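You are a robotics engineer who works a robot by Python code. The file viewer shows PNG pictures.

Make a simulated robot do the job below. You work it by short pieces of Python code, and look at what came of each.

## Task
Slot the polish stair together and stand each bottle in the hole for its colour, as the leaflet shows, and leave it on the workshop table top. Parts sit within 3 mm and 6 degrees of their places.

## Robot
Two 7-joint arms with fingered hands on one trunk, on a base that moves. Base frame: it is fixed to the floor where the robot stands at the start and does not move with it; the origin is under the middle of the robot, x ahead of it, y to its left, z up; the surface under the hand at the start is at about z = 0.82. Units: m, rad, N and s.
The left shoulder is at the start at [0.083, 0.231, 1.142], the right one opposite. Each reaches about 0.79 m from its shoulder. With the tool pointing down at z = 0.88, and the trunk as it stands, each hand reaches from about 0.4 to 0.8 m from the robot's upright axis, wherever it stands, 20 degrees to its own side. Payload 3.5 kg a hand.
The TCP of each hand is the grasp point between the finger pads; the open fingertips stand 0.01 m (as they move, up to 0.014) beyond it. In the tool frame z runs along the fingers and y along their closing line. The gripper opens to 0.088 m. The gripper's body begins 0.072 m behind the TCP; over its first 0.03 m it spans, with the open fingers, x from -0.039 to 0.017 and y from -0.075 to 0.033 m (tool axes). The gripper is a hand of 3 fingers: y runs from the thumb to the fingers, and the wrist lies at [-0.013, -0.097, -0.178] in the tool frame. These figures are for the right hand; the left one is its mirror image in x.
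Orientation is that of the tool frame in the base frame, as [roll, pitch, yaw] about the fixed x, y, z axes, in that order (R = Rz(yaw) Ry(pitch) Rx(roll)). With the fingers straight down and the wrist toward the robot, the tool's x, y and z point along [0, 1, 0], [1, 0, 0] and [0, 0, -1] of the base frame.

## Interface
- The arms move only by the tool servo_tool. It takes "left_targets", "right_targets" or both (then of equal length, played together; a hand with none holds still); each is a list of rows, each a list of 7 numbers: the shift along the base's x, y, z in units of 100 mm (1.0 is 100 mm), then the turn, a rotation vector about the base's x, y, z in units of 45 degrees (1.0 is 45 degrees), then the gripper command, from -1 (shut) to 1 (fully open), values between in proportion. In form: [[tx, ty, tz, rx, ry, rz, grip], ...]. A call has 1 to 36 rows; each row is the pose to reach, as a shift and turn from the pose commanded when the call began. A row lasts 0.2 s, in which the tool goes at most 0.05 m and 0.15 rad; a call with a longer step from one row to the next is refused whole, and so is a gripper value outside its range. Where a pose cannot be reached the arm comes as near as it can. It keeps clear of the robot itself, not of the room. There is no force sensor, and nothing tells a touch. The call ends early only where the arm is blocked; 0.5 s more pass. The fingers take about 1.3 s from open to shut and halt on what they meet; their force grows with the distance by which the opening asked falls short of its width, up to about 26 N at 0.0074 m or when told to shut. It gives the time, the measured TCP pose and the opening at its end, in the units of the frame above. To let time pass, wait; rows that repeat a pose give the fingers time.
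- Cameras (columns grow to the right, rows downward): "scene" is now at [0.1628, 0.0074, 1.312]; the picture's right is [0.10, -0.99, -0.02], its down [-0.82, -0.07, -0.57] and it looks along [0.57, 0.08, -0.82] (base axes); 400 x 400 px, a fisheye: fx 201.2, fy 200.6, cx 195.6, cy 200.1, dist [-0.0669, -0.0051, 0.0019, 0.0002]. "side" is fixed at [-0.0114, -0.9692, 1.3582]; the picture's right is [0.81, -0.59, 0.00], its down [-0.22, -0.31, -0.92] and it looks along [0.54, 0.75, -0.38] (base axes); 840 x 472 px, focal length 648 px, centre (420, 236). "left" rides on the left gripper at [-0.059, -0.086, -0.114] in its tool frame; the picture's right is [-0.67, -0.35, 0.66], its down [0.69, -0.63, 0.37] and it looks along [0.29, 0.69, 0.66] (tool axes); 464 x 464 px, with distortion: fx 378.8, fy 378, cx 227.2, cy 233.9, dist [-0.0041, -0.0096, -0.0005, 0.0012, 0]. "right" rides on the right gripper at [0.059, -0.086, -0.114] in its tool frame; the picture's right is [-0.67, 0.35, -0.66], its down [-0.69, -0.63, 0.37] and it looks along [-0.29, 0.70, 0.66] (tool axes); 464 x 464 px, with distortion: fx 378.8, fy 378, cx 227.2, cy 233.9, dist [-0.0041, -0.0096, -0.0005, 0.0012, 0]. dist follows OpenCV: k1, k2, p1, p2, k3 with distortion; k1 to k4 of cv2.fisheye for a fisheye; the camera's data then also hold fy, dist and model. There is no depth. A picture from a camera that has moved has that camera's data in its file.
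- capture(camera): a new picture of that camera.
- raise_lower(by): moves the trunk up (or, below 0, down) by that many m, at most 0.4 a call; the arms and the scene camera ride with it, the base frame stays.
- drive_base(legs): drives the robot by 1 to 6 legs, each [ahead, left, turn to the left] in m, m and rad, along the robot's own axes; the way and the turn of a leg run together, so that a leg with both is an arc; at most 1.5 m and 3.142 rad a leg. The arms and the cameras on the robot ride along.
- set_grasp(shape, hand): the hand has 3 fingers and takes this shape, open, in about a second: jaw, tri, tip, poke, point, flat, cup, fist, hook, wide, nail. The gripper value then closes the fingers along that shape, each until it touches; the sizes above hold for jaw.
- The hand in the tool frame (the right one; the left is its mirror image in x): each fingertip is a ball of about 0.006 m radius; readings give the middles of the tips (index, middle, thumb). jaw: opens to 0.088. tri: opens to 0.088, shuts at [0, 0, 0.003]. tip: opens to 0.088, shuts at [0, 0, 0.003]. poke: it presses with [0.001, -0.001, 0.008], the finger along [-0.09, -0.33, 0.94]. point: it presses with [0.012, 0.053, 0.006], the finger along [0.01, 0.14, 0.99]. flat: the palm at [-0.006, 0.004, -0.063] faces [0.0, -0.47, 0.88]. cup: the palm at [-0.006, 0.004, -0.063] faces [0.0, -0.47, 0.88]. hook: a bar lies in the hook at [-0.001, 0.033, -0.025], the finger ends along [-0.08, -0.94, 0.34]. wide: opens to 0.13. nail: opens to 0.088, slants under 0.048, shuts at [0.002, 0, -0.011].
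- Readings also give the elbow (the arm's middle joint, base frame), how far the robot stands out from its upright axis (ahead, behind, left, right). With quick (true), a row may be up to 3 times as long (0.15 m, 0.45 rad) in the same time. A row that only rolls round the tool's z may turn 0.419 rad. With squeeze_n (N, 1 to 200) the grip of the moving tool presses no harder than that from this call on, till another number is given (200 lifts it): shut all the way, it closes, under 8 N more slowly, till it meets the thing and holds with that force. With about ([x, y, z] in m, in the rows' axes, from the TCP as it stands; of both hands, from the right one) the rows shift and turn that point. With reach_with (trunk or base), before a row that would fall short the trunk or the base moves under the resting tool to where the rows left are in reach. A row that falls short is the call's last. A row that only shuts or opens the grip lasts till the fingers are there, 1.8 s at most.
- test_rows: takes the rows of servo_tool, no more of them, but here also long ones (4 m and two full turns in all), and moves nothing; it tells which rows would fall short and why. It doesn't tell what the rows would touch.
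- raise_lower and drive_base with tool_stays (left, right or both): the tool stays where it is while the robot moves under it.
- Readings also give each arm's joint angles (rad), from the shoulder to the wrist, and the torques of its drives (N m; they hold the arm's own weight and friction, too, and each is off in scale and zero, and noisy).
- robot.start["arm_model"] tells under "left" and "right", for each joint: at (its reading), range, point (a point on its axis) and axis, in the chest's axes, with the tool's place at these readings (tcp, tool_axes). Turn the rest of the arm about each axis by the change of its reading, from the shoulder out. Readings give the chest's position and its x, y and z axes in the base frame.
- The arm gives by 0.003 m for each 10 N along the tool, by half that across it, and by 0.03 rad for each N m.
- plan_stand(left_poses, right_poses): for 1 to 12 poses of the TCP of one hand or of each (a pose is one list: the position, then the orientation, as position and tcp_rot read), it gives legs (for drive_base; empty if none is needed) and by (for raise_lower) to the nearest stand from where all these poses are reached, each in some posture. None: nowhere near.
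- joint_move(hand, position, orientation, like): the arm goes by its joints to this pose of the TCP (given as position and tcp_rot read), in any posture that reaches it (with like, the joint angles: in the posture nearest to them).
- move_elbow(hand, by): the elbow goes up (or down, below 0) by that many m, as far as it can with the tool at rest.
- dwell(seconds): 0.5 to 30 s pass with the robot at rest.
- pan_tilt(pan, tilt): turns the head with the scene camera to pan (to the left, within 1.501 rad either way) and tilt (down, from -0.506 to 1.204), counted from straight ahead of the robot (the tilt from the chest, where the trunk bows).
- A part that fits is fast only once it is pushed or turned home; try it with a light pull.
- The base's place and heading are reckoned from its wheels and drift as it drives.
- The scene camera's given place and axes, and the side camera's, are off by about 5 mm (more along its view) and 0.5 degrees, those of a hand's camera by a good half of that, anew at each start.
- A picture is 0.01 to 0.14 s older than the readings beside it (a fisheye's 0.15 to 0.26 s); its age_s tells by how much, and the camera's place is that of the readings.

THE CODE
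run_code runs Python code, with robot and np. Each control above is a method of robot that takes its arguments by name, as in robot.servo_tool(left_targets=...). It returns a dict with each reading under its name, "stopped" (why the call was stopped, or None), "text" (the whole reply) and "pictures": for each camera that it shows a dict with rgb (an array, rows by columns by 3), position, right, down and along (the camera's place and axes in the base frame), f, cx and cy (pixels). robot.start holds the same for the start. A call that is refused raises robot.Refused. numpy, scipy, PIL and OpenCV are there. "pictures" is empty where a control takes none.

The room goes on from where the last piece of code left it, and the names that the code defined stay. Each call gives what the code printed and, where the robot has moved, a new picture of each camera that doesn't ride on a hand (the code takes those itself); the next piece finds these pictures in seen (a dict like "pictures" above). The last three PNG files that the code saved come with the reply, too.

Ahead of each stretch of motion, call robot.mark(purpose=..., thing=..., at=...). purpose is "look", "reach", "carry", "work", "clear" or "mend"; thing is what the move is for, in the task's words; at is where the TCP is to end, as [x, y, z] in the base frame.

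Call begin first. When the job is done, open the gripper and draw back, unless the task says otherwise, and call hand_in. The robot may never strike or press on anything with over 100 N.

Request:
begin()

```text
The code runs in /workdir/runs/start0.
time: 0.0
left_position: [0.4672, 0.0168, 1.1305]
left_tcp_rot: [-3.14, 0.0, 1.57]
left_opening: 0.0875
left_shape: jaw
left_fingertips: [[-0.0049, 0.0488, 0.0018], [0.0088, 0.0496, 0.0021], [0.001, -0.0502, 0.0012]]
left_joint angles: [2.124, 0.848, -1.264, 1.908, 2.072, -1.948, 2.164]
left_joint torques: [12.87, 3.19, 4.96, -2.03, -0.36, -0.08, 0.17]
left_elbow: [0.3361, 0.3146, 1.2828]
right_position: [0.4074, -0.3856, 1.1413]
right_tcp_rot: [-3.14, -0.001, 1.571]
right_opening: 0.0873
right_shape: jaw
right_fingertips: [[0.0048, 0.0482, 0.0024], [-0.0095, 0.05, 0.0029], [0.0004, -0.0504, 0.0007]]
right_joint angles: [0.787, 2.405, -0.424, 2.082, 2.412, -1.03, 0.644]
right_joint torques: [3.32, 6.91, 4.16, -3.36, -0.07, 0.26, 0.02]
right_elbow: [0.0245, -0.4543, 1.323]
trunk travel left (down, up): [-0.2, 0.255]
robot x, y, heading: [0.0005, 0.0003, -0.002]
stands out: [0.531, 0.23, 0.367, 0.532]
chest position: [0.0243, -0.0004, 1.1213]
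chest axes: [[0.9848, 0.0002, -0.1734], [0.0, 1.0, 0.0011], [0.1734, -0.0011, 0.9848]]
head pan, tilt: [0.106, 0.789]
at 0 s; pictures: scene, side
```

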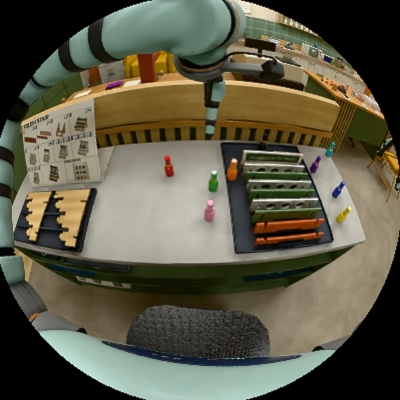

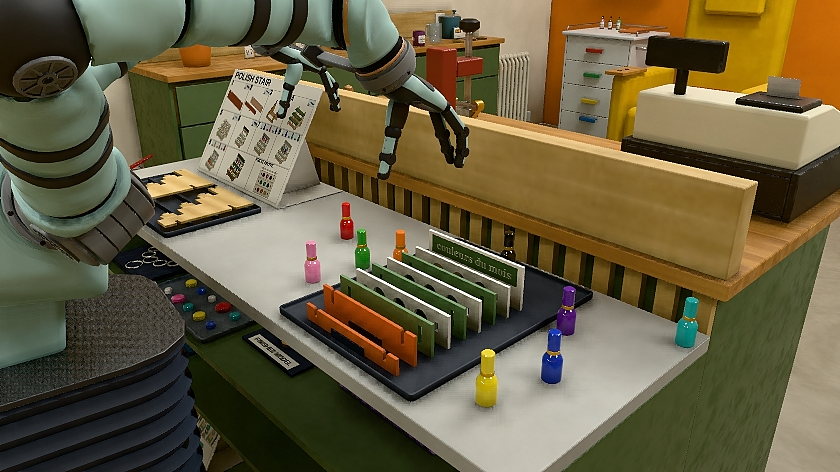

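```python
from PIL import Image
import os, json
print(robot.start.keys())
print(robot.start['arm_model'])
pics={}
for c in ['scene','side','left','right']:
    r=robot.capture(camera=c)
    p=r['pictures'][c]
    pics[c]=p
    print(c,{k:v for k,v in p.items() if k!='rgb'})
def up(a,s): 
    im=Image.fromarray(a); return im.resize((int(im.width*s),int(im.height*s)),Image.LANCZOS)
up(pics['scene']['rgb'],3).save('scene.png')
up(pics['left']['rgb'],2).save('left.png')
up(pics['right']['rgb'],2).save('right.png')
print(os.getcwd())
```

```text
dict_keys(['stopped', 'text', 'time', 'left_position', 'left_tcp_rot', 'left_opening', 'left_shape', 'left_fingertips', 'left_joint angles', 'left_joint torques', 'left_elbow', 'right_position', 'right_tcp_rot', 'right_opening', 'right_shape', 'right_fingertips', 'right_joint angles', 'right_joint torques', 'right_elbow', 'trunk travel left (down, up)', 'robot x, y, heading', 'stands out', 'chest position', 'chest axes', 'head pan, tilt', 'pictures', 'arm_model'])
{'left': {'at': [2.12354, 0.84806, -1.26432, 1.90695, 2.0724, -1.94726, 2.16421], 'range': [[-1.15192, 2.96706], [-0.40143, 2.56563], [-2.56563, 2.56563], [0.03491, 2.51327], [-2.86234, 2.86234], [-2.86234, 2.86234], [-3.00197, 3.00197]], 'point': [[0.0369, 0.1742, 0.0006], [0.0538, 0.2327, 0.0296], [0.1193, 0.2657, 0.0823], [0.2797, 0.316, 0.2128], [0.3029, 0.2257, 0.2356], [0.3047, 0.0316, 0.2451], [0.345, 0.0315, 0.2076]], 'axis': [[0.0006, -0.9557, -0.2945], [-0.5272, -0.2505, 0.8119], [-0.7249, -0.3658, -0.5836], [0.6364, -0.0316, -0.7707], [-0.0097, 0.9988, -0.0489], [-0.8554, 0.4834, -0.1859], [-0.7323, 0.0007, 0.681]], 'slides': [False, False, False, False, False, False, False], 'tcp': [0.4313, 0.0187, 0.087], 'tool_axes': [[-0.0006, 1.0, -0.0016], [0.9846, 0.0009,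 0.175], [0.175, -0.0015, -0.9846]]}, 'right': {'at': [0.78767, 2.40471, -0.42377, 2.08253, 2.41187, -1.03027, 0.64438], 'range': [[-1.15192, 2.96706], [-0.40143, 2.56563], [-2.56563, 2.56563], [0.03491, 2.51327], [-2.86234, 2.86234], [-2.86234, 2.86234], [-3.00197, 3.00197]], 'point': [[0.0368, -0.1718, 0.001], [0.0509, -0.2374, 0.0067], [0.0182, -0.3021, 0.0607], [-0.0324, -0.4553, 0.1993], [0.0585, -0.449, 0.2292], [0.2443, -0.3949, 0.2474], [0.2846, -0.3949, 0.21]], 'axis': [[-0.001, -0.955, 0.2966], [-0.7038, -0.21, -0.6787], [-0.3624, -0.7156, 0.5972], [-0.2675, 0.6937, 0.6688], [0.9559, 0.2784, 0.0937], [0.7207, -0.692, 0.0411], [0.7323, -0.0005, -0.681]], 'slides': [False, False, False, False, False, False, False], 'tcp': [0.3708, -0.3823, 0.0893], 'tool_axes': [[-0.0004, 1.0, -0.0011], [0.9846, 0.0006, 0.175], [0.175, -0.0011, -0.9846]]}}
scene {'position': array([0.1628, 0.0074, 1.312 ]), 'right': array([ 0.1048, -0.9943, -0.0195]), 'down': array([-0.8176, -0.0749, -0.571 ]), 'along': array([ 0.5662,  0.0758, -0.8208]), 'f': 201.2, 'cx': 195.6, 'cy': 200.1, 'fy': 200.6, 'dist': array([-0.0669, -0.0051,  0.0019,  0.0002]), 'model': 'fisheye', 'age_s': 0.206}
side {'position': array([-0.0114, -0.9692,  1.3582]), 'right': array([ 0.8109, -0.5852,  0.    ]), 'down': array([-0.2235, -0.3097, -0.9242]), 'along': array([ 0.5409,  0.7494, -0.382 ]), 'f': 648.4, 'cx': 420.0, 'cy': 236.0, 'age_s': 0.097}
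left {'position': array([ 0.3825, -0.043 ,  1.2455]), 'right': array([-0.3482, -0.6707, -0.6549]), 'down': array([-0.6311,  0.6842, -0.3653]), 'along': array([ 0.6931,  0.2861, -0.6616]), 'f': 378.8, 'cx': 227.2, 'cy': 233.9, 'fy': 378.0, 'dist': array([-0.0041, -0.0096, -0.0005,  0.0012,  0.    ]), 'model': 'radial', 'age_s': 0.032}
right {'position': array([ 0.3229, -0.3272,  1.2565]), 'right': array([ 0.3498, -0.6707,  0.654 ]), 'down': array([-0.6295, -0.6854, -0.3661]), 'along': array([ 0.6938, -0.2836, -0.6619]), 'f': 378.8, 'cx': 227.2, 'cy': 233.9, 'fy': 378.0, 'dist': array([-0.0041, -0.0096, -0.0005,  0.0012,  0.    ]), 'model': 'radial', 'age_s': 0.045}
/workdir/runs/start0
at 0 s; pictures: scene.png, left.png, right.png
```

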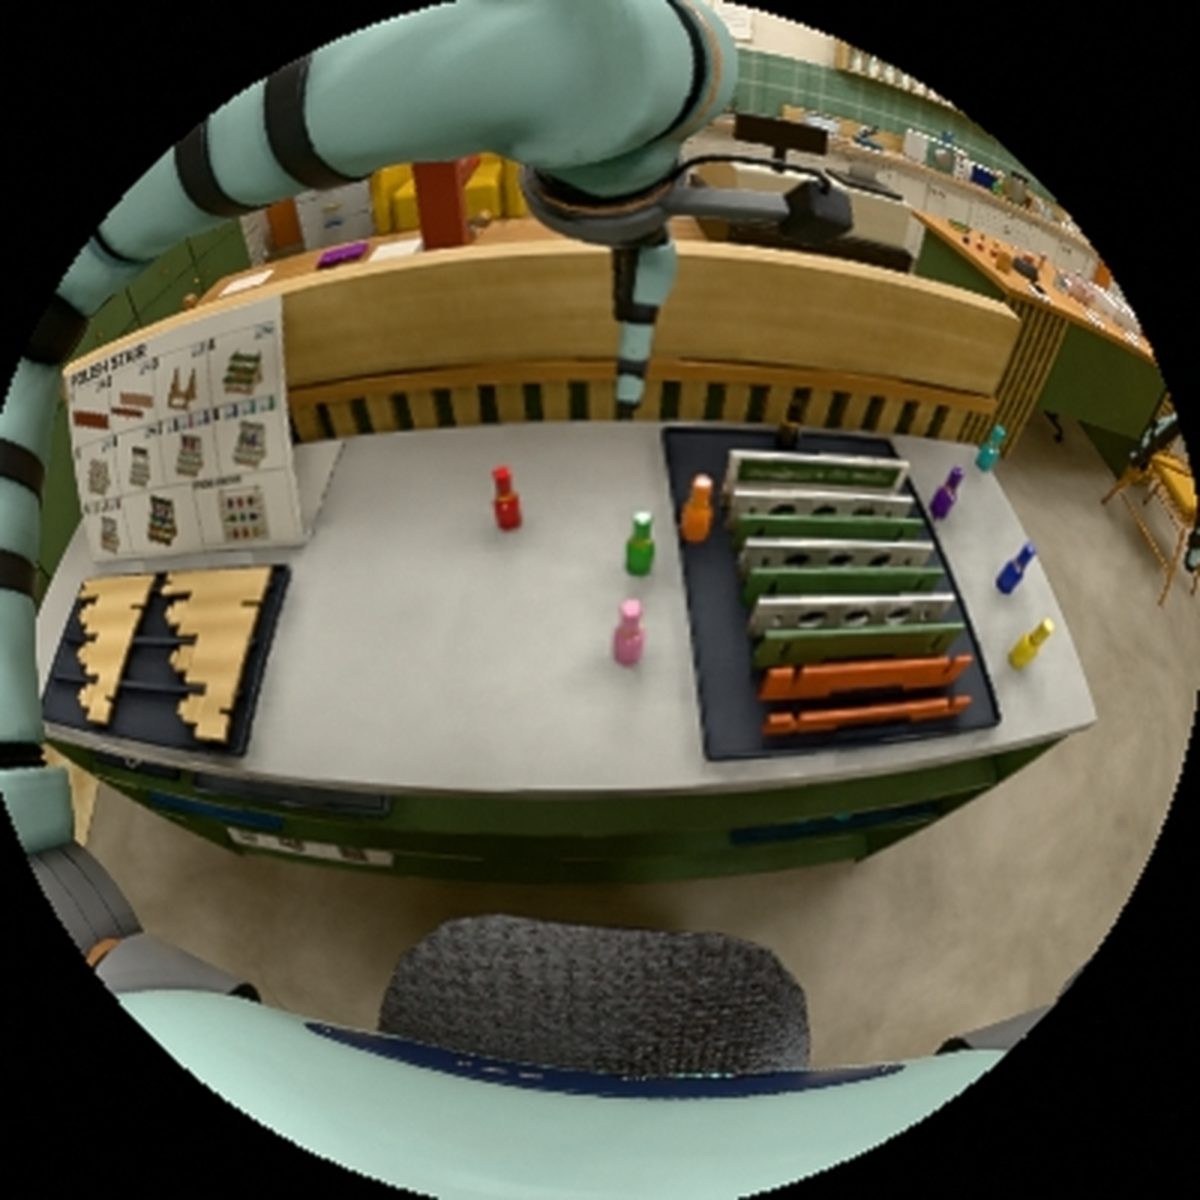

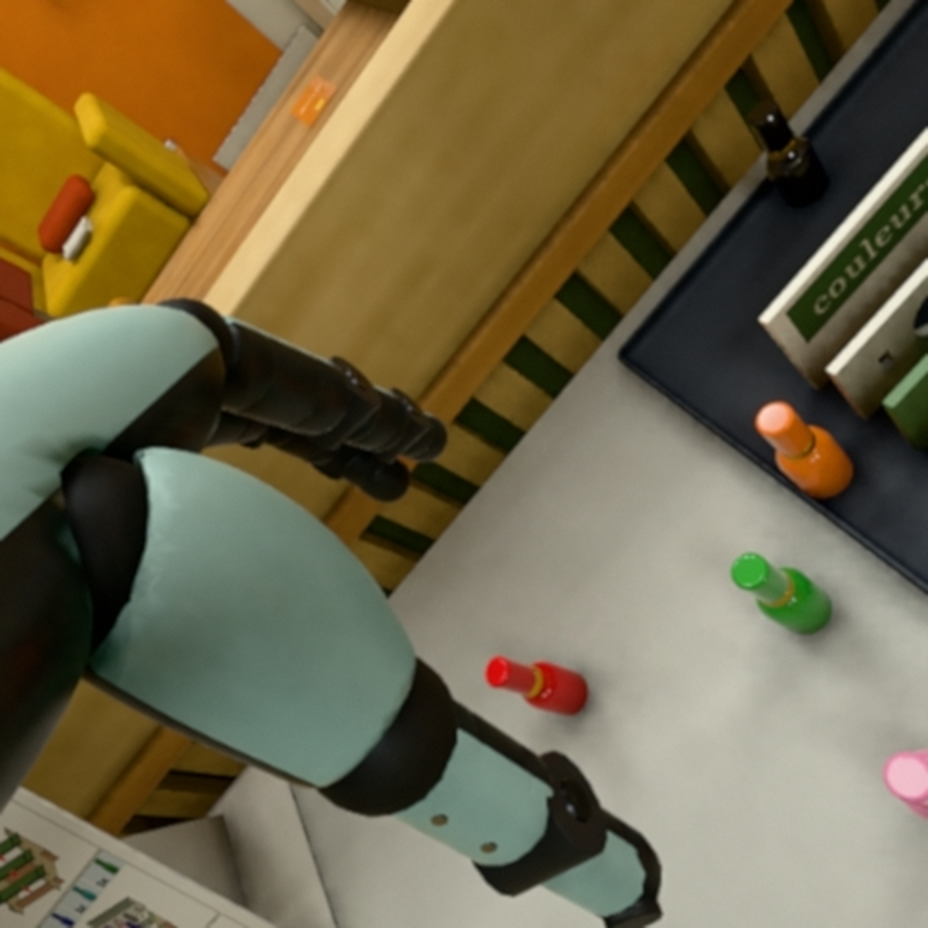

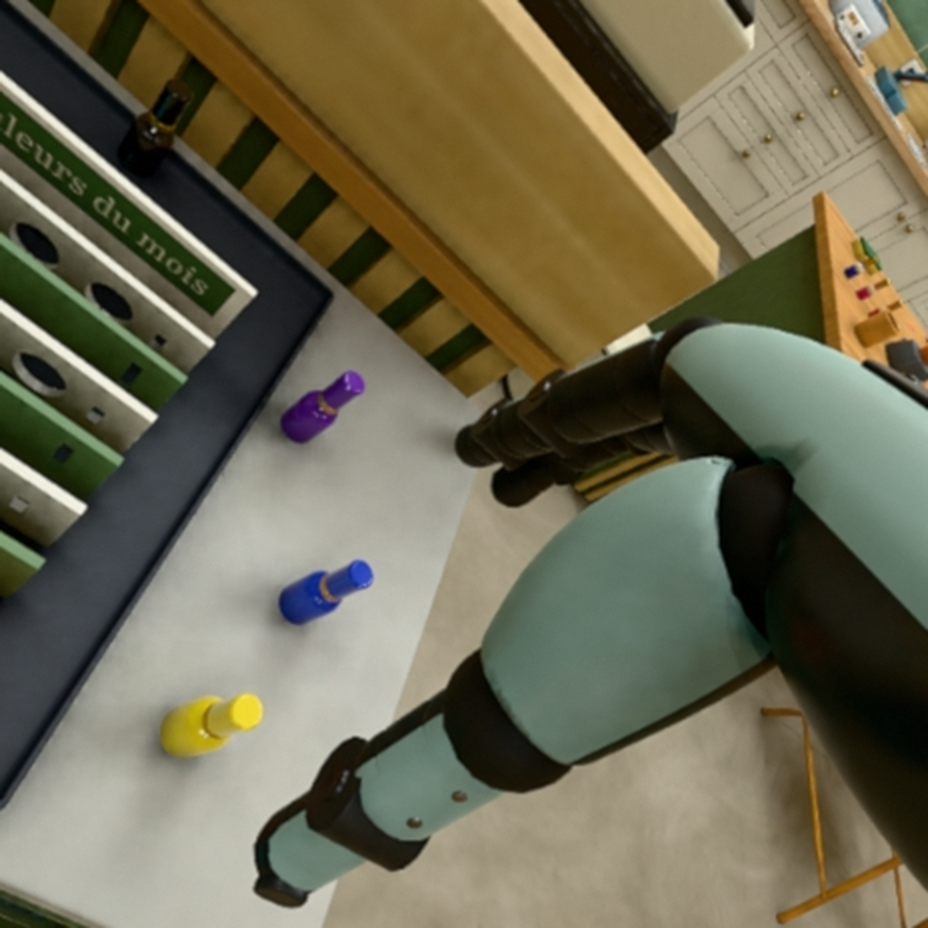

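```python
def crop(a,box,s,name):
    im=Image.fromarray(a).crop(box); im=im.resize((int(im.width*s),int(im.height*s)),Image.BICUBIC); im.save(name)
crop(pics['side']['rgb'],(130,60,330,250),6,'a.png')
crop(pics['side']['rgb'],(270,190,720,430),3,'b.png')
crop(pics['scene']['rgb'],(0,90,120,260),7,'c.png')
```

```text
at 0 s; pictures: a.png, b.png, c.png
```

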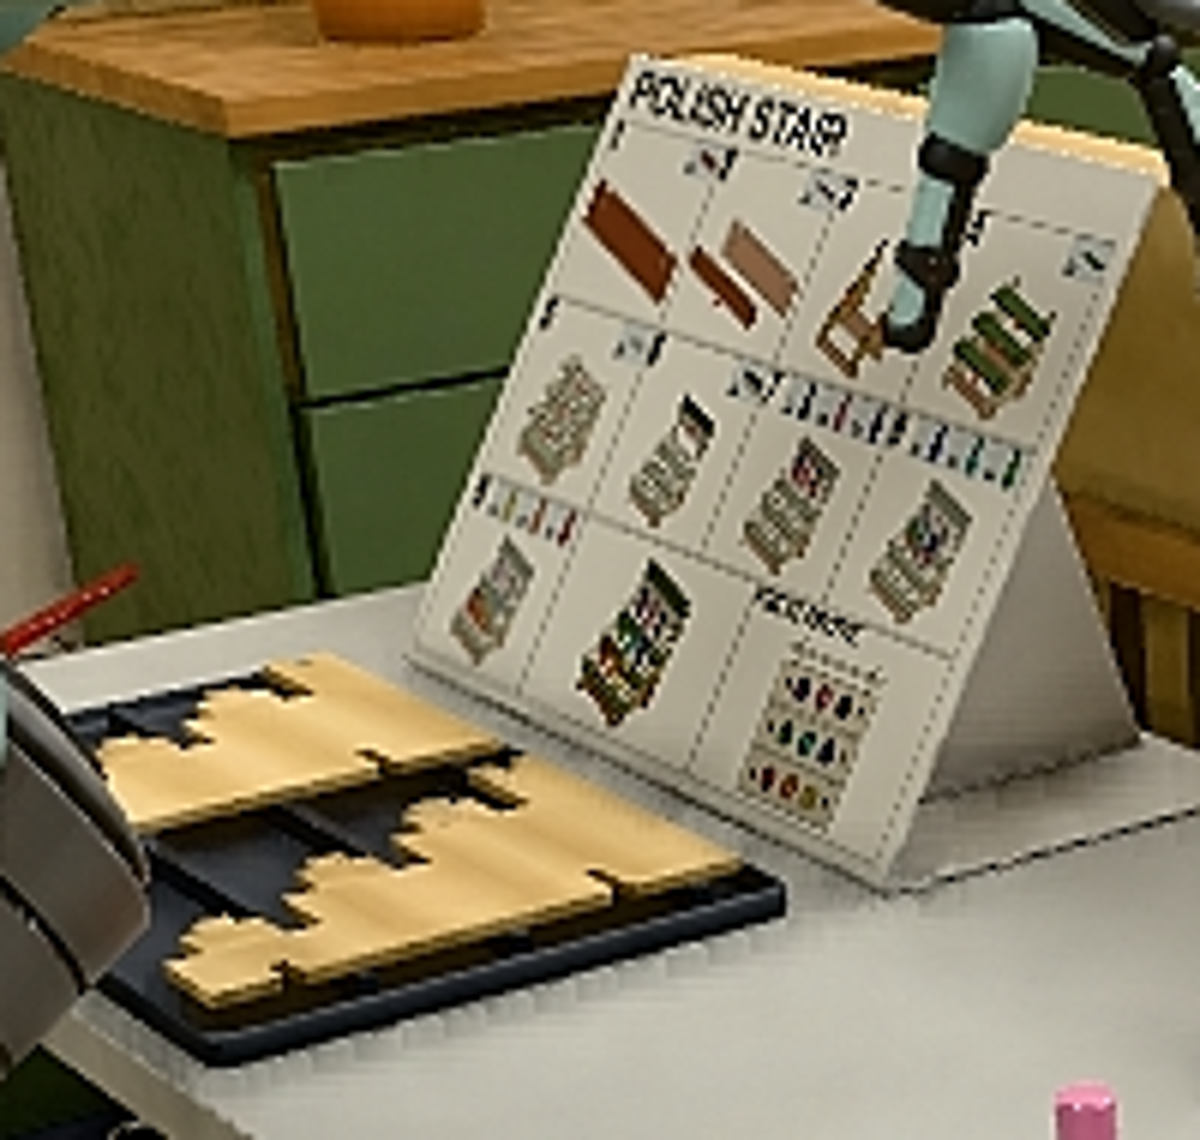

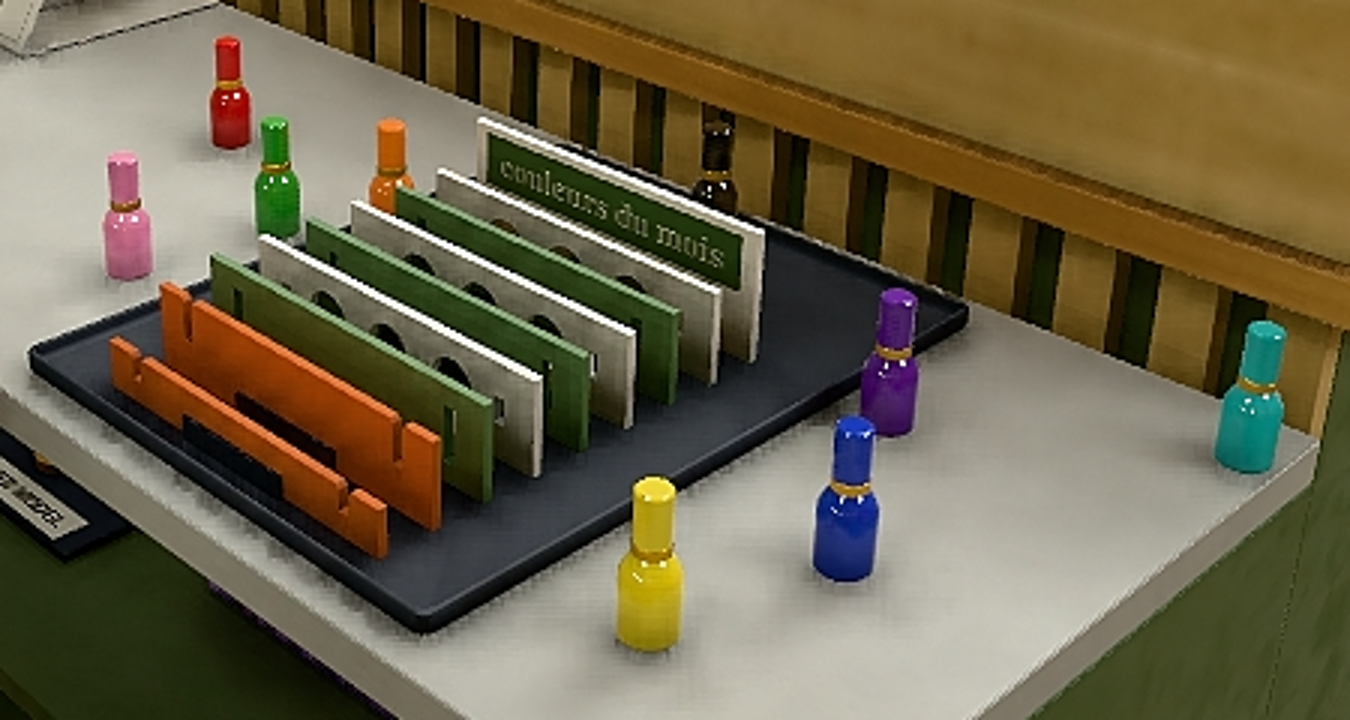

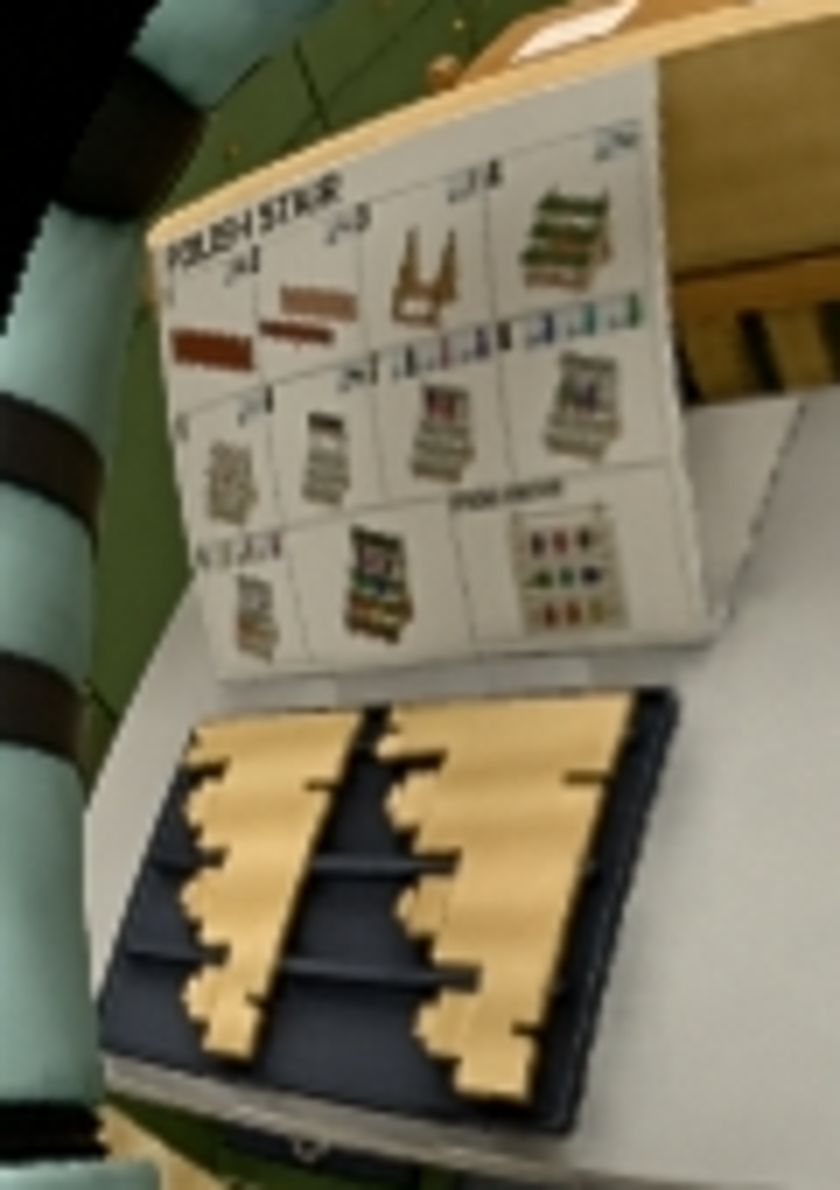

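```python
import cv2
from scipy.spatial.transform import Rotation as Rot
from scipy.optimize import least_squares
from PIL import ImageDraw
np.set_printoptions(precision=4,suppress=True,linewidth=160)
def camR(p):
    M=np.array([p['right'],p['down'],p['along']],float)
    U,_,Vt=np.linalg.svd(M); return U@Vt
def proj(p,P):
    P=np.asarray(P,float); sh=P.shape[:-1]; X=(P.reshape(-1,3)-p['position'])@camR(p).T
    m=p.get('model'); fx=p['f']; fy=p.get('fy',fx)
    if m=='fisheye':
        r=np.hypot(X[:,0],X[:,1])+1e-12; th=np.arctan2(r,X[:,2]); k=p['dist']
        td=th*(1+k[0]*th**2+k[1]*th**4+k[2]*th**6+k[3]*th**8)
        x=X[:,0]/r*td; y=X[:,1]/r*td
    else:
        z=np.where(X[:,2]>1e-4,X[:,2],1e-4)
        x=X[:,0]/z; y=X[:,1]/z
        if m=='radial':
            k1,k2,p1,p2,k3=p['dist']; r2=np.minimum(x*x+y*y,3); c=1+k1*r2+k2*r2*r2+k3*r2**3
            x,y=x*c+2*p1*x*y+p2*(r2+2*x*x), y*c+p1*(r2+2*y*y)+2*p2*x*y
    return np.stack([fx*x+p['cx'],fy*y+p['cy']],-1).reshape(sh+(2,))
def ray(p,uv):
    u,v=uv; fx=p['f']; fy=p.get('fy',fx); m=p.get('model')
    K=np.array([[fx,0,p['cx']],[0,fy,p['cy']],[0,0,1.]])
    if m=='fisheye':
        x=(u-p['cx'])/fx; y=(v-p['cy'])/fy; td=np.hypot(x,y)+1e-12; th=td; k=p['dist']
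        for _ in range(30): th=td/(1+k[0]*th**2+k[1]*th**4+k[2]*th**6+k[3]*th**8)
        d=np.array([x/td*np.sin(th),y/td*np.sin(th),np.cos(th)])
    elif m=='radial':
        q=cv2.undistortPoints(np.array([[[u,v]]],float),K,np.array(p['dist'],float))[0,0]; d=np.array([q[0],q[1],1.])
    else: d=np.array([(u-p['cx'])/fx,(v-p['cy'])/fy,1.])
    d=d@camR(p); return d/np.linalg.norm(d)
def hit(p,uv,val,ax=2):
    d=ray(p,uv); o=np.array(p['position']); return o+d*(val-o[ax])/d[ax]
def tri(obs):
    A=np.zeros((3,3)); b=np.zeros(3)
    for p,uv in obs:
        d=ray(p,uv); M=np.eye(3)-np.outer(d,d); A+=M; b+=M@p['position']
    X=np.linalg.solve(A,b)
    return X,[np.round(proj(p,X)-uv,1) for p,uv in obs]
def rect(p,O,U,V,ur,vr,res,grid=0.01,name=None,lab=5,interp=cv2.INTER_CUBIC,gain=1.0):
    # picture: columns along U, rows along V
    us=np.arange(ur[0],ur[1],res*np.sign(ur[1]-ur[0])); vs=np.arange(vr[0],vr[1],res*np.sign(vr[1]-vr[0]))
    P=np.array(O,float)+us[None,:,None]*np.array(U,float)+vs[:,None,None]*np.array(V,float)
    uv=proj(p,P).astype(np.float32)
    im=cv2.remap(p['rgb'],uv[...,0],uv[...,1],interp)
    if gain!=1.0: im=(255*(im/255.)**(1/gain)).astype(np.uint8)
    im=Image.fromarray(im)
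    if grid:
        d=ImageDraw.Draw(im,'RGBA')
        for k in range(int(np.ceil(min(ur)/grid)),int(np.floor(max(ur)/grid))+1):
            c=abs(k*grid-ur[0])/res; d.line([(c,0),(c,im.height)],fill=(0,255,255,110 if k%lab==0 else 35))
            if k%lab==0: d.text((c+2,2),'%.3f'%(k*grid),fill=(255,0,255))
        for k in range(int(np.ceil(min(vr)/grid)),int(np.floor(max(vr)/grid))+1):
            c=abs(k*grid-vr[0])/res; d.line([(0,c),(im.width,c)],fill=(0,255,255,110 if k%lab==0 else 35))
            if k%lab==0: d.text((2,c+2),'%.3f'%(k*grid),fill=(255,0,255))
    if name: im.save(name)
    return im
def top(p,z,xr,yr,res,name=None,**k):
    return rect(p,[0,0,z],[0,1,0],[1,0,0],(yr[1],yr[0]),(xr[1],xr[0]),res,name=name,**k)
top(pics['scene'],0.82,(0.2,0.85),(-0.7,0.8),0.001,'a.png',grid=0.05,lab=2)
top(pics['side'],0.82,(0.2,0.85),(-0.7,0.8),0.001,'b.png',grid=0.05,lab=2)
S=pics['side'];C=pics['scene'];L0=pics['left'];R0=pics['right']
def sb(x,y): return (270+(x+.5)/3-.5,190+(y+.5)/3-.5)
def s3(x,y): return ((x+.5)/3-.5,(y+.5)/3-.5)
def s2(x,y): return ((x+.5)/2-.5,(y+.5)/2-.5)
for n,o in dict(red=[(S,sb(228,42)),(C,s3(502,472)),(L0,s2(499,672))],green=[(S,sb(274,121)),(C,s3(642,519)),(L0,s2(750,571))],pink=[(S,sb(122,157)),(C,s3(631,607)),(L0,s2(908,777))],orange=[(S,sb(391,124)),(C,s3(703,482)),(L0,s2(775,419))],
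  yellow=[(S,sb(654,485)),(C,s3(1047,625)),(R0,s2(245,710))],blue=[(S,sb(855,425)),(C,s3(1029,549)),(R0,s2(360,574))],purple=[(S,sb(899,296)),(C,s3(957,472)),(R0,s2(352,383))],teal=[(S,sb(1266,328)),(C,s3(999,430))],black=[(S,sb(719,124)),(R0,s2(178,90)),(L0,s2(764,112))]).items():
    print(n,*tri(o))
```

```text
red [0.5993 0.1451 0.9044] [array([-1.7,  2.2]), array([ 1.1, -1.2]), array([-2.8,  0.5])]
green [0.5493 0.0017 0.9038] [array([-2.1,  2.7]), array([ 1.4, -2.1]), array([-2.5,  2. ])]
pink [0.447  0.0061 0.905 ] [array([-2.4,  2.1]), array([ 1.4, -1.8]), array([-3.5,  1.1])]
orange [ 0.5987 -0.0557  0.9096] [array([-1.8,  2.4]), array([ 1.1, -1.6]), array([-2.5,  1.5])]
yellow [ 0.4687 -0.4441  0.9011] [array([-3.5,  4.1]), array([ 0.5, -2.2]), array([-0.4,  0. ])]
blue [ 0.5751 -0.4596  0.9006] [array([-3.1,  4.1]), array([ 0.3, -1.7]), array([ 0.4, -0.3])]
purple [ 0.6861 -0.3851  0.9006] [array([-2.7,  4.1]), array([ 0.4, -1.3]), array([ 1.2, -1.3])]
teal [ 0.8075 -0.5152  0.9017] [array([-1.9,  3.5]), array([ 0.2, -1.2])]
black [ 0.7539 -0.1794  0.9135] [array([-2. ,  2.4]), array([ 4. , -3.1]), array([0.7, 0.2])]
at 0 s; pictures: a.png, b.png
```

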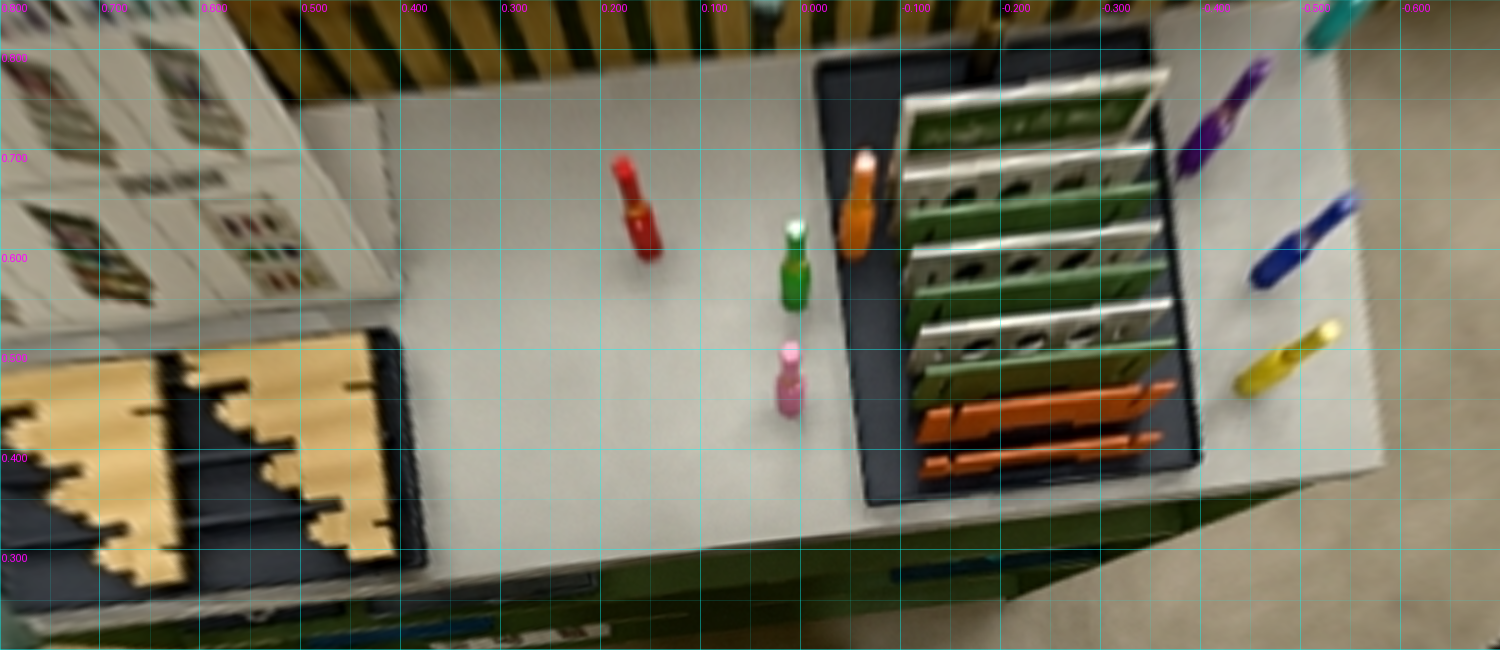

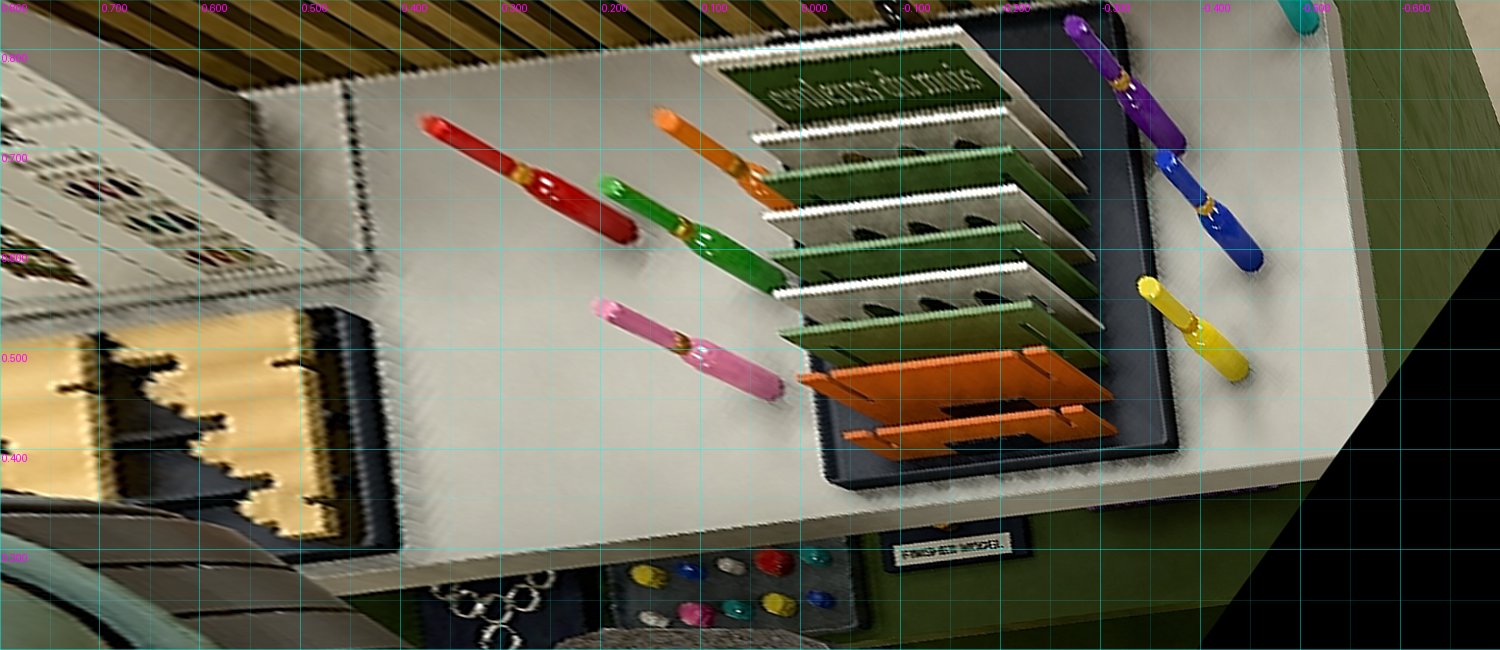

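```python
def sa(x,y): return (130+(x+.5)/6-.5,60+(y+.5)/6-.5)
def sc(x,y): return ((x+.5)/7-.5,90+(y+.5)/7-.5)
LF={}
for n,o in dict(tl=[(S,sa(637,55)),(C,sc(148,238))],tr=[(S,sa(1160,178)),(C,sc(655,62))],br=[(S,sa(885,890)),(C,sc(706,645))],bl=[(S,sa(405,655)),(C,sc(220,690))],
   ch1_bb=[(S,sa(745,860)),(C,sc(635,692))],ch1_fb=[(S,sa(215,998)),(C,sc(528,1098))],ch2_bb=[(S,sa(500,738)),(C,sc(362,712))]).items():
    X,e=tri(o); LF[n]=X; print(n,X,e)
for n,o in dict(r1l=[(S,sb(114,338)),(C,s3(765,718))],r1r=[(S,sb(385,505)),(C,s3(970,698))],r2l=[(S,sb(163,284)),(C,s3(766,673))],r2r=[(S,sb(438,438)),(C,s3(972,658))],
   g1l=[(S,sb(214,256)),(C,s3(766,636))],g1r=[(S,sb(490,402)),(C,s3(965,624))],w1l=[(S,sb(262,237)),(C,s3(761,602))],w1r=[(S,sb(539,377)),(C,s3(953,595))],
   sl=[(S,sb(482,120)),(C,s3(731,453)),(L0,s2(763,320))],sr=[(S,sb(763,232)),(C,s3(908,463)),(R0,s2(254,292))]).items():
    print(n,*tri(o))
AM=robot.start['arm_model']
def Rof(rpy): return Rot.from_euler('xyz',rpy).as_matrix()
def rpy(R): return Rot.from_matrix(R).as_euler('xyz')
def fk_chest(h,q):
    m=AM[h]; R=np.eye(3); t=np.zeros(3); pts=[]; axs=[]
    for i in range(7):
        a=np.array(m['axis'][i]); a=a/np.linalg.norm(a); p=np.array(m['point'][i])
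        pts.append(R@p+t); axs.append(R@a)
        Ri=Rot.from_rotvec(a*(q[i]-m['at'][i])).as_matrix()
        t=t+R@(p-Ri@p); R=R@Ri
    return R@np.array(m['tcp'])+t, R@np.array(m['tool_axes']).T, np.array(pts), np.array(axs)
def fk(h,q,st):
    Rc=np.array(st['chest axes']).T; pc=np.array(st['chest position'])
    p,R,pts,axs=fk_chest(h,q); return Rc@p+pc,Rc@R,pts@Rc.T+pc,axs@Rc.T
st=robot.start
for h in ['left','right']:
    p,R,pts,axs=fk(h,st[h+'_joint angles'],st); print(h,p,rpy(R)); print(pts); print((pts-p)@R); print(axs@R)
```

```text
tl [0.6693 0.8729 1.0919] [array([-0.1,  0.3]), array([-0. , -0.2])]
tr [0.702  0.412  1.0904] [array([-0.7,  2.1]), array([ 0. , -1.4])]
br [0.551  0.3949 0.8317] [array([-2.4,  1.9]), array([ 0.4, -2. ])]
bl [0.4921 0.7895 0.8439] [array([-2.4,  1.2]), array([ 0.5, -1.5])]
ch1_bb [0.5019 0.408  0.8521] [array([-1.9,  1.4]), array([ 0.4, -1.5])]
ch1_fb [0.2914 0.374  0.8561] [array([-2.7,  0.7]), array([ 0.7, -1.7])]
ch2_bb [0.4732 0.5992 0.8576] [array([-1.9,  1.1]), array([ 0.4, -1.3])]
r1l [ 0.3773 -0.1131  0.858 ] [array([-3.2,  2.2]), array([ 0.5, -2.4])]
r1r [ 0.4027 -0.3349  0.8594] [array([-3.8,  3.3]), array([ 0.5, -2.3])]
r2l [ 0.4098 -0.11    0.8789] [array([-3.2,  2.5]), array([ 0.5, -2.5])]
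r2r [ 0.4351 -0.3318  0.8815] [array([-3.5,  3.4]), array([ 0.5, -2.3])]
g1l [ 0.4421 -0.1099  0.8863] [array([-3. ,  2.6]), array([ 0.5, -2.5])]
g1r [ 0.4693 -0.3279  0.8878] [array([-2.8,  3. ]), array([ 0.4, -1.9])]
w1l [ 0.4755 -0.1067  0.8878] [array([-2.4,  2.3]), array([ 0.4, -2.1])]
w1r [ 0.5039 -0.322   0.8873] [array([-2.5,  2.8]), array([ 0.3, -1.7])]
sl [ 0.6455 -0.0869  0.9117] [array([-1.4,  2.3]), array([ 1.2, -1.5]), array([-2.2,  2.4])]
sr [ 0.6714 -0.302   0.91  ] [array([-2.3,  3.2]), array([ 0.3, -1.1]), array([ 1.4, -1.2])]
left [0.4639 0.0182 1.1324] [ 3.1387 -0.0007  1.5703]
[[0.0607 0.1738 1.1157]
 [0.0824 0.2323 1.1414]
 [0.156  0.2652 1.182 ]
 [0.3366 0.3154 1.2828]
 [0.3633 0.225  1.3012]
 [0.3664 0.0309 1.3099]
 [0.3997 0.0308 1.2661]]
[[ 0.1553 -0.4033  0.0156]
 [ 0.2138 -0.3816 -0.01  ]
 [ 0.2468 -0.3078 -0.0503]
 [ 0.2972 -0.127  -0.1506]
 [ 0.2068 -0.1003 -0.1689]
 [ 0.0127 -0.097  -0.1778]
 [ 0.0127 -0.0638 -0.1339]]
[[-0.9556 -0.0509  0.2904]
 [-0.251  -0.3761 -0.8919]
 [-0.3659 -0.8161  0.4472]
 [-0.0313  0.491   0.8705]
 [ 0.9988 -0.0174  0.0457]
 [ 0.4841 -0.8743  0.0327]
 [ 0.     -0.6018 -0.7986]]
right [ 0.405  -0.383   1.1445] [ 3.1402 -0.      1.5708]
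[[ 0.0607 -0.1722  1.1157]
 [ 0.0756 -0.2378  1.1188]
 [ 0.0527 -0.3025  1.1776]
 [ 0.027  -0.4559  1.3228]
 [ 0.1217 -0.4497  1.3364]
 [ 0.3079 -0.3957  1.3221]
 [ 0.3411 -0.3957  1.2783]]
[[ 0.2108 -0.3443  0.0283]
 [ 0.1452 -0.3295  0.0252]
 [ 0.0804 -0.3522 -0.0336]
 [-0.0729 -0.3778 -0.1788]
 [-0.0667 -0.283  -0.1923]
 [-0.0127 -0.0969 -0.1778]
 [-0.0127 -0.0638 -0.1339]]
[[-0.9553  0.0509 -0.2911]
 [-0.2093 -0.8119  0.5449]
 [-0.716  -0.2523 -0.6508]
 [ 0.6931 -0.1456 -0.7059]
 [ 0.2777  0.9577  0.0749]
 [-0.6925  0.7161  0.0866]
 [-0.      0.6018  0.7986]]
at 0 s; pictures: none, as the robot has not moved
```

```python
from scipy.spatial.transform import Slerp
import time, pickle
RD=np.array([[0,1,0],[1,0,0],[0,0,-1.]]).T
def Rx(a): return Rot.from_euler('x',a,degrees=True).as_matrix()
def Ry(a): return Rot.from_euler('y',a,degrees=True).as_matrix()
def Rz(a): return Rot.from_euler('z',a,degrees=True).as_matrix()
ST=dict(robot.start)
def pose(h,s=None):
    s=s or ST; return np.array(s[h+'_position'],float),Rof(s[h+'_tcp_rot'])
CMD={h:[*pose(h),1.0] for h in ['left','right']}
CAMT={}
for h,p in [('left',L0),('right',R0)]:
    P,R=pose(h); CAMT[h]=(R.T@(p['position']-P), camR(p)@R); print(h,CAMT[h])
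def vcam(h,P,R):
    t,M=CAMT[h]; Mw=M@R.T; d={k:L0[k] for k in ['f','fy','cx','cy','dist','model']}
    d.update(position=P+R@t,right=Mw[0],down=Mw[1],along=Mw[2]); return d
def ang(Ra,Rb): return np.linalg.norm(Rot.from_matrix(Ra.T@Rb).as_rotvec())
def path(start,wps,vmax=0.04,wmax=0.13,blend=0.0,ease=True,n=None):
    # start,wps: (pos,R,grip); returns list of poses, corners rounded by blend (in rows)
    pts=[start]+list(wps)
    d=[max(np.linalg.norm(np.array(b[0])-a[0])/(b[3] if len(b)>3 else vmax),ang(a[1],b[1])/wmax,abs(b[2]-a[2])/0.3,1e-3) for a,b in zip(pts[:-1],pts[1:])]
    s=np.r_[0,np.cumsum(d)]; T=s[-1]
    sl=Slerp(s,Rot.from_matrix([p[1] for p in pts])); PP=np.array([p[0] for p in pts],float); G=np.array([p[2] for p in pts],float)
    def at(u):
        u=np.clip(u,0,T); return np.array([np.interp(u,s,PP[:,k]) for k in range(3)]),sl([u])[0],np.interp(u,s,G)
    N=n or int(np.ceil(T+(1.5 if ease and T>1.5 else 0)))
    ta=min(1.5,N/3) if ease and N>2 else 0
    def prof(t):
        if ta==0: return t/N*T
        v=T/(N-ta)
        return v*t*t/(2*ta) if t<ta else (T-v*(N-t)**2/(2*ta) if t>N-ta else v*(t-ta/2))
    out=[]
    for i in range(1,N+1):
        u=prof(i); b=min(blend,u,T-u)
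        if b>1e-6:
            q=[at(x) for x in np.linspace(u-b,u+b,9)]
            out.append((np.mean([x[0] for x in q],0),Rot.concatenate([x[1] for x in q]).mean().as_matrix(),at(u)[2]))
        else:
            p,r,g=at(u); out.append((p,r.as_matrix(),g))
    return out
def torows(h,poses):
    P0,R0_,_=CMD[h]
    return [[*map(float,(p-P0)*10),*map(float,Rot.from_matrix(R@R0_.T).as_rotvec()/(np.pi/4)),float(np.clip(g,-1,1))] for p,R,g in poses]
def report(hs):
    for h in hs:
        P,R=pose(h); print(h,'pos',P,'err mm',np.round((P-CMD[h][0])*1e3,1),'rot err deg',np.round(np.degrees(Rot.from_matrix(R@CMD[h][1].T).as_rotvec()),2),'open',ST[h+'_opening'],'q',ST[h+'_joint angles'])
def play(left=None,right=None,quiet=False,**kw):
    T={h:list(v) for h,v in (('left',left),('right',right)) if v}
    N=max(len(v) for v in T.values())
    for h in T: T[h]+= [T[h][-1]]*(N-len(T[h]))
    k=int(np.ceil(N/36)); step=int(np.ceil(N/k))
    for i in range(0,N,step):
        r=robot.servo_tool(**{h+'_targets':torows(h,T[h][i:i+step]) for h in T},**kw)
        ST.update(r)
        for h in T: CMD[h]=list(T[h][i:i+step][-1])
        if r['stopped']:
            print('STOPPED',r['stopped']); print(r['text']); report(T); raise RuntimeError('stopped')
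    if not quiet: report(T); print('t',ST['time'])
    return r
def test(h,poses):
    k=int(np.ceil(len(poses)/36)); ps=poses[::-1][::k][::-1]
    r=robot.test_rows(**{h+'_targets':torows(h,ps)}); print(r['text']); return r
PICS={}
def snap(c,name):
    r=robot.capture(camera=c); p=r['pictures'][c]; p['st']={k:v for k,v in r.items() if k not in('pictures',)}; PICS[name]=p; return p
def tcp_for_cam(h,campos,R): return np.array(campos)-R@CAMT[h][0]
RA=Rz(6)@Ry(22)@RD; PA=tcp_for_cam('left',[0.29,0.46,1.14],RA)
RB=Rz(6)@Ry(-12)@RD; PB=tcp_for_cam('left',[0.27,0.58,1.20],RB)
print(PA,PB)
im=Image.new('RGB',(928,464))
for k,(P,R) in enumerate([(PA,RA),(PB,RB)]):
    v=vcam('left',P,R); a=Image.fromarray(L0['rgb']); d=ImageDraw.Draw(a)
    for poly,c in [([LF[n] for n in ['tl','tr','br','bl']],'cyan'),([[0.5,0.408,.852],[0.29,0.385,.852],[0.285,0.43,.852],[0.48,0.59,.852]],'red'),([[0.48,0.6,.852],[0.27,0.58,.852],[0.265,0.625,.852],[0.46,0.78,.852]],'magenta')]:
        uv=proj(v,np.array(poly)); d.line([tuple(x) for x in np.r_[uv,uv[:1]]],fill=c,width=2)
    im.paste(a,(464*k,0))
im.save('a.png')
pa=path(CMD['left'],[(PA,RA,1)]); pb=path(pa[-1],[(PB,RB,1)])
test('left',pa+pb)
print(tri([(S,(186,322)),(C,(262,318))]))
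```

```text
left (array([-0.0599, -0.0848, -0.1149]), array([[-0.671 , -0.3466,  0.6554],
       [ 0.6838, -0.6311,  0.3663],
       [ 0.2867,  0.694 ,  0.6605]]))
right (array([ 0.0585, -0.0847, -0.115 ]), array([[-0.6701,  0.3487, -0.6553],
       [-0.6856, -0.629 ,  0.3664],
       [-0.2844,  0.6948,  0.6606]]))
[0.3192 0.5233 1.0017] [0.37   0.6507 1.1053]
every row is in reach
left fingertips at the last pose, as now bent (base frame): [[0.418, 0.651, 1.115], [0.417, 0.665, 1.114], [0.321, 0.646, 1.095]]
(array([ 0.1778, -0.1245,  0.8951]), [array([-8.3,  2.2]), array([ 1.4, -4.8])])
at 0 s; pictures: scene, side, a.png
```

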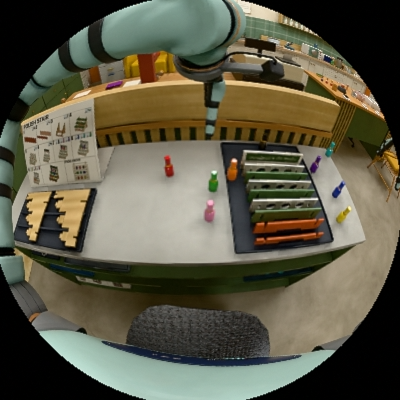

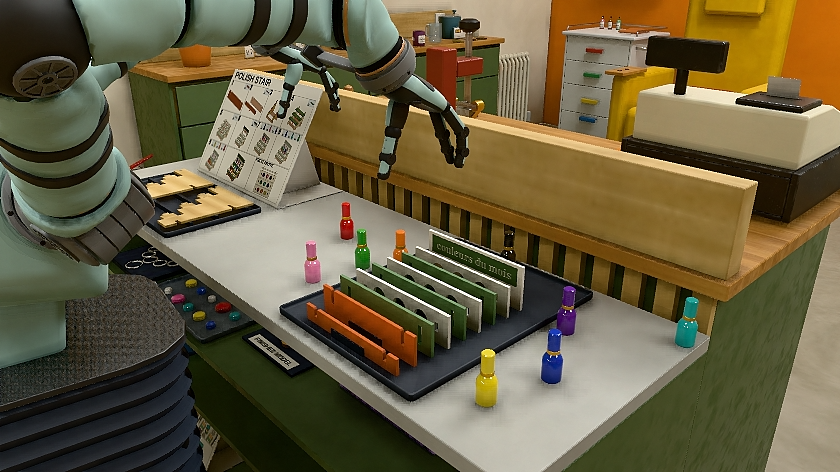

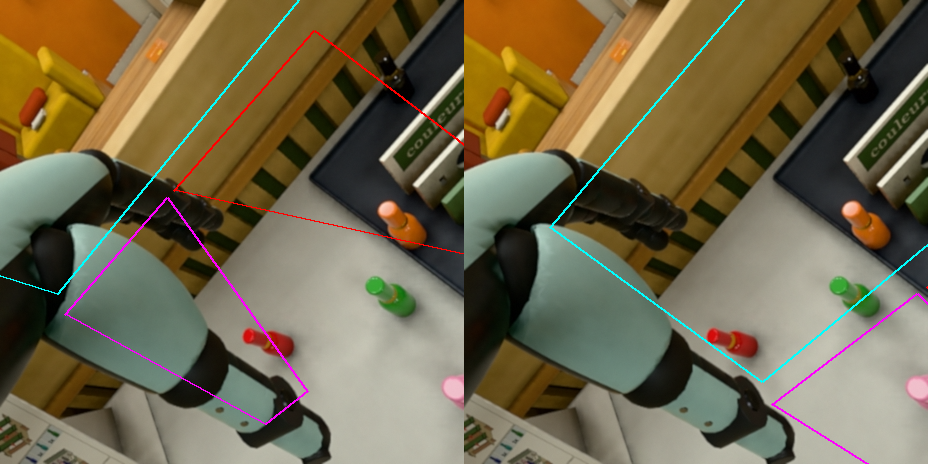

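```python
RA=Rz(0)@Ry(32)@RD; PA=tcp_for_cam('left',[0.31,0.48,1.15],RA)
RB=Rz(-2)@Ry(-14)@RD; PB=tcp_for_cam('left',[0.25,0.59,1.20],RB)
print(PA,PB)
im=Image.new('RGB',(928,464))
for k,(P,R) in enumerate([(PA,RA),(PB,RB)]):
    v=vcam('left',P,R); a=Image.fromarray(L0['rgb']); d=ImageDraw.Draw(a)
    for poly,c in [([LF[n] for n in ['tl','tr','br','bl']],'cyan'),([[0.5,0.408,.852],[0.29,0.385,.852],[0.285,0.43,.852],[0.48,0.59,.852]],'red'),([[0.48,0.6,.852],[0.27,0.58,.852],[0.265,0.625,.852],[0.46,0.78,.852]],'magenta')]:
        uv=proj(v,np.array(poly)); d.line([tuple(x) for x in np.r_[uv,uv[:1]]],fill=c,width=2); print(k,c,uv.round().tolist())
    im.paste(a,(464*k,0))
im.save('a.png')
pb=path(CMD['left'],[(PB,RB,1)]); pa=path(pb[-1],[(PA,RA,1)])
_=test('left',pb+pa)
```

```text
[0.3211 0.5399 1.0076] [0.3621 0.646  1.1091]
0 cyan [[-408.0, 240.0], [-256.0, -645.0], [252.0, -43.0], [36.0, 299.0]]
0 red [[274.0, -10.0], [517.0, 145.0], [464.0, 200.0], [149.0, 173.0]]
0 magenta [[143.0, 181.0], [316.0, 349.0], [280.0, 387.0], [50.0, 318.0]]
1 cyan [[73.0, 269.0], [331.0, -53.0], [560.0, 134.0], [294.0, 412.0]]
1 red [[594.0, 147.0], [1123.0, 264.0], [1014.0, 339.0], [443.0, 299.0]]
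1 magenta [[434.0, 306.0], [719.0, 543.0], [652.0, 599.0], [307.0, 432.0]]
every row is in reach
left fingertips at the last pose, as now bent (base frame): [[0.361, 0.536, 0.981], [0.361, 0.55, 0.98], [0.277, 0.54, 1.034]]
at 0 s; pictures: scene, side, a.png
```

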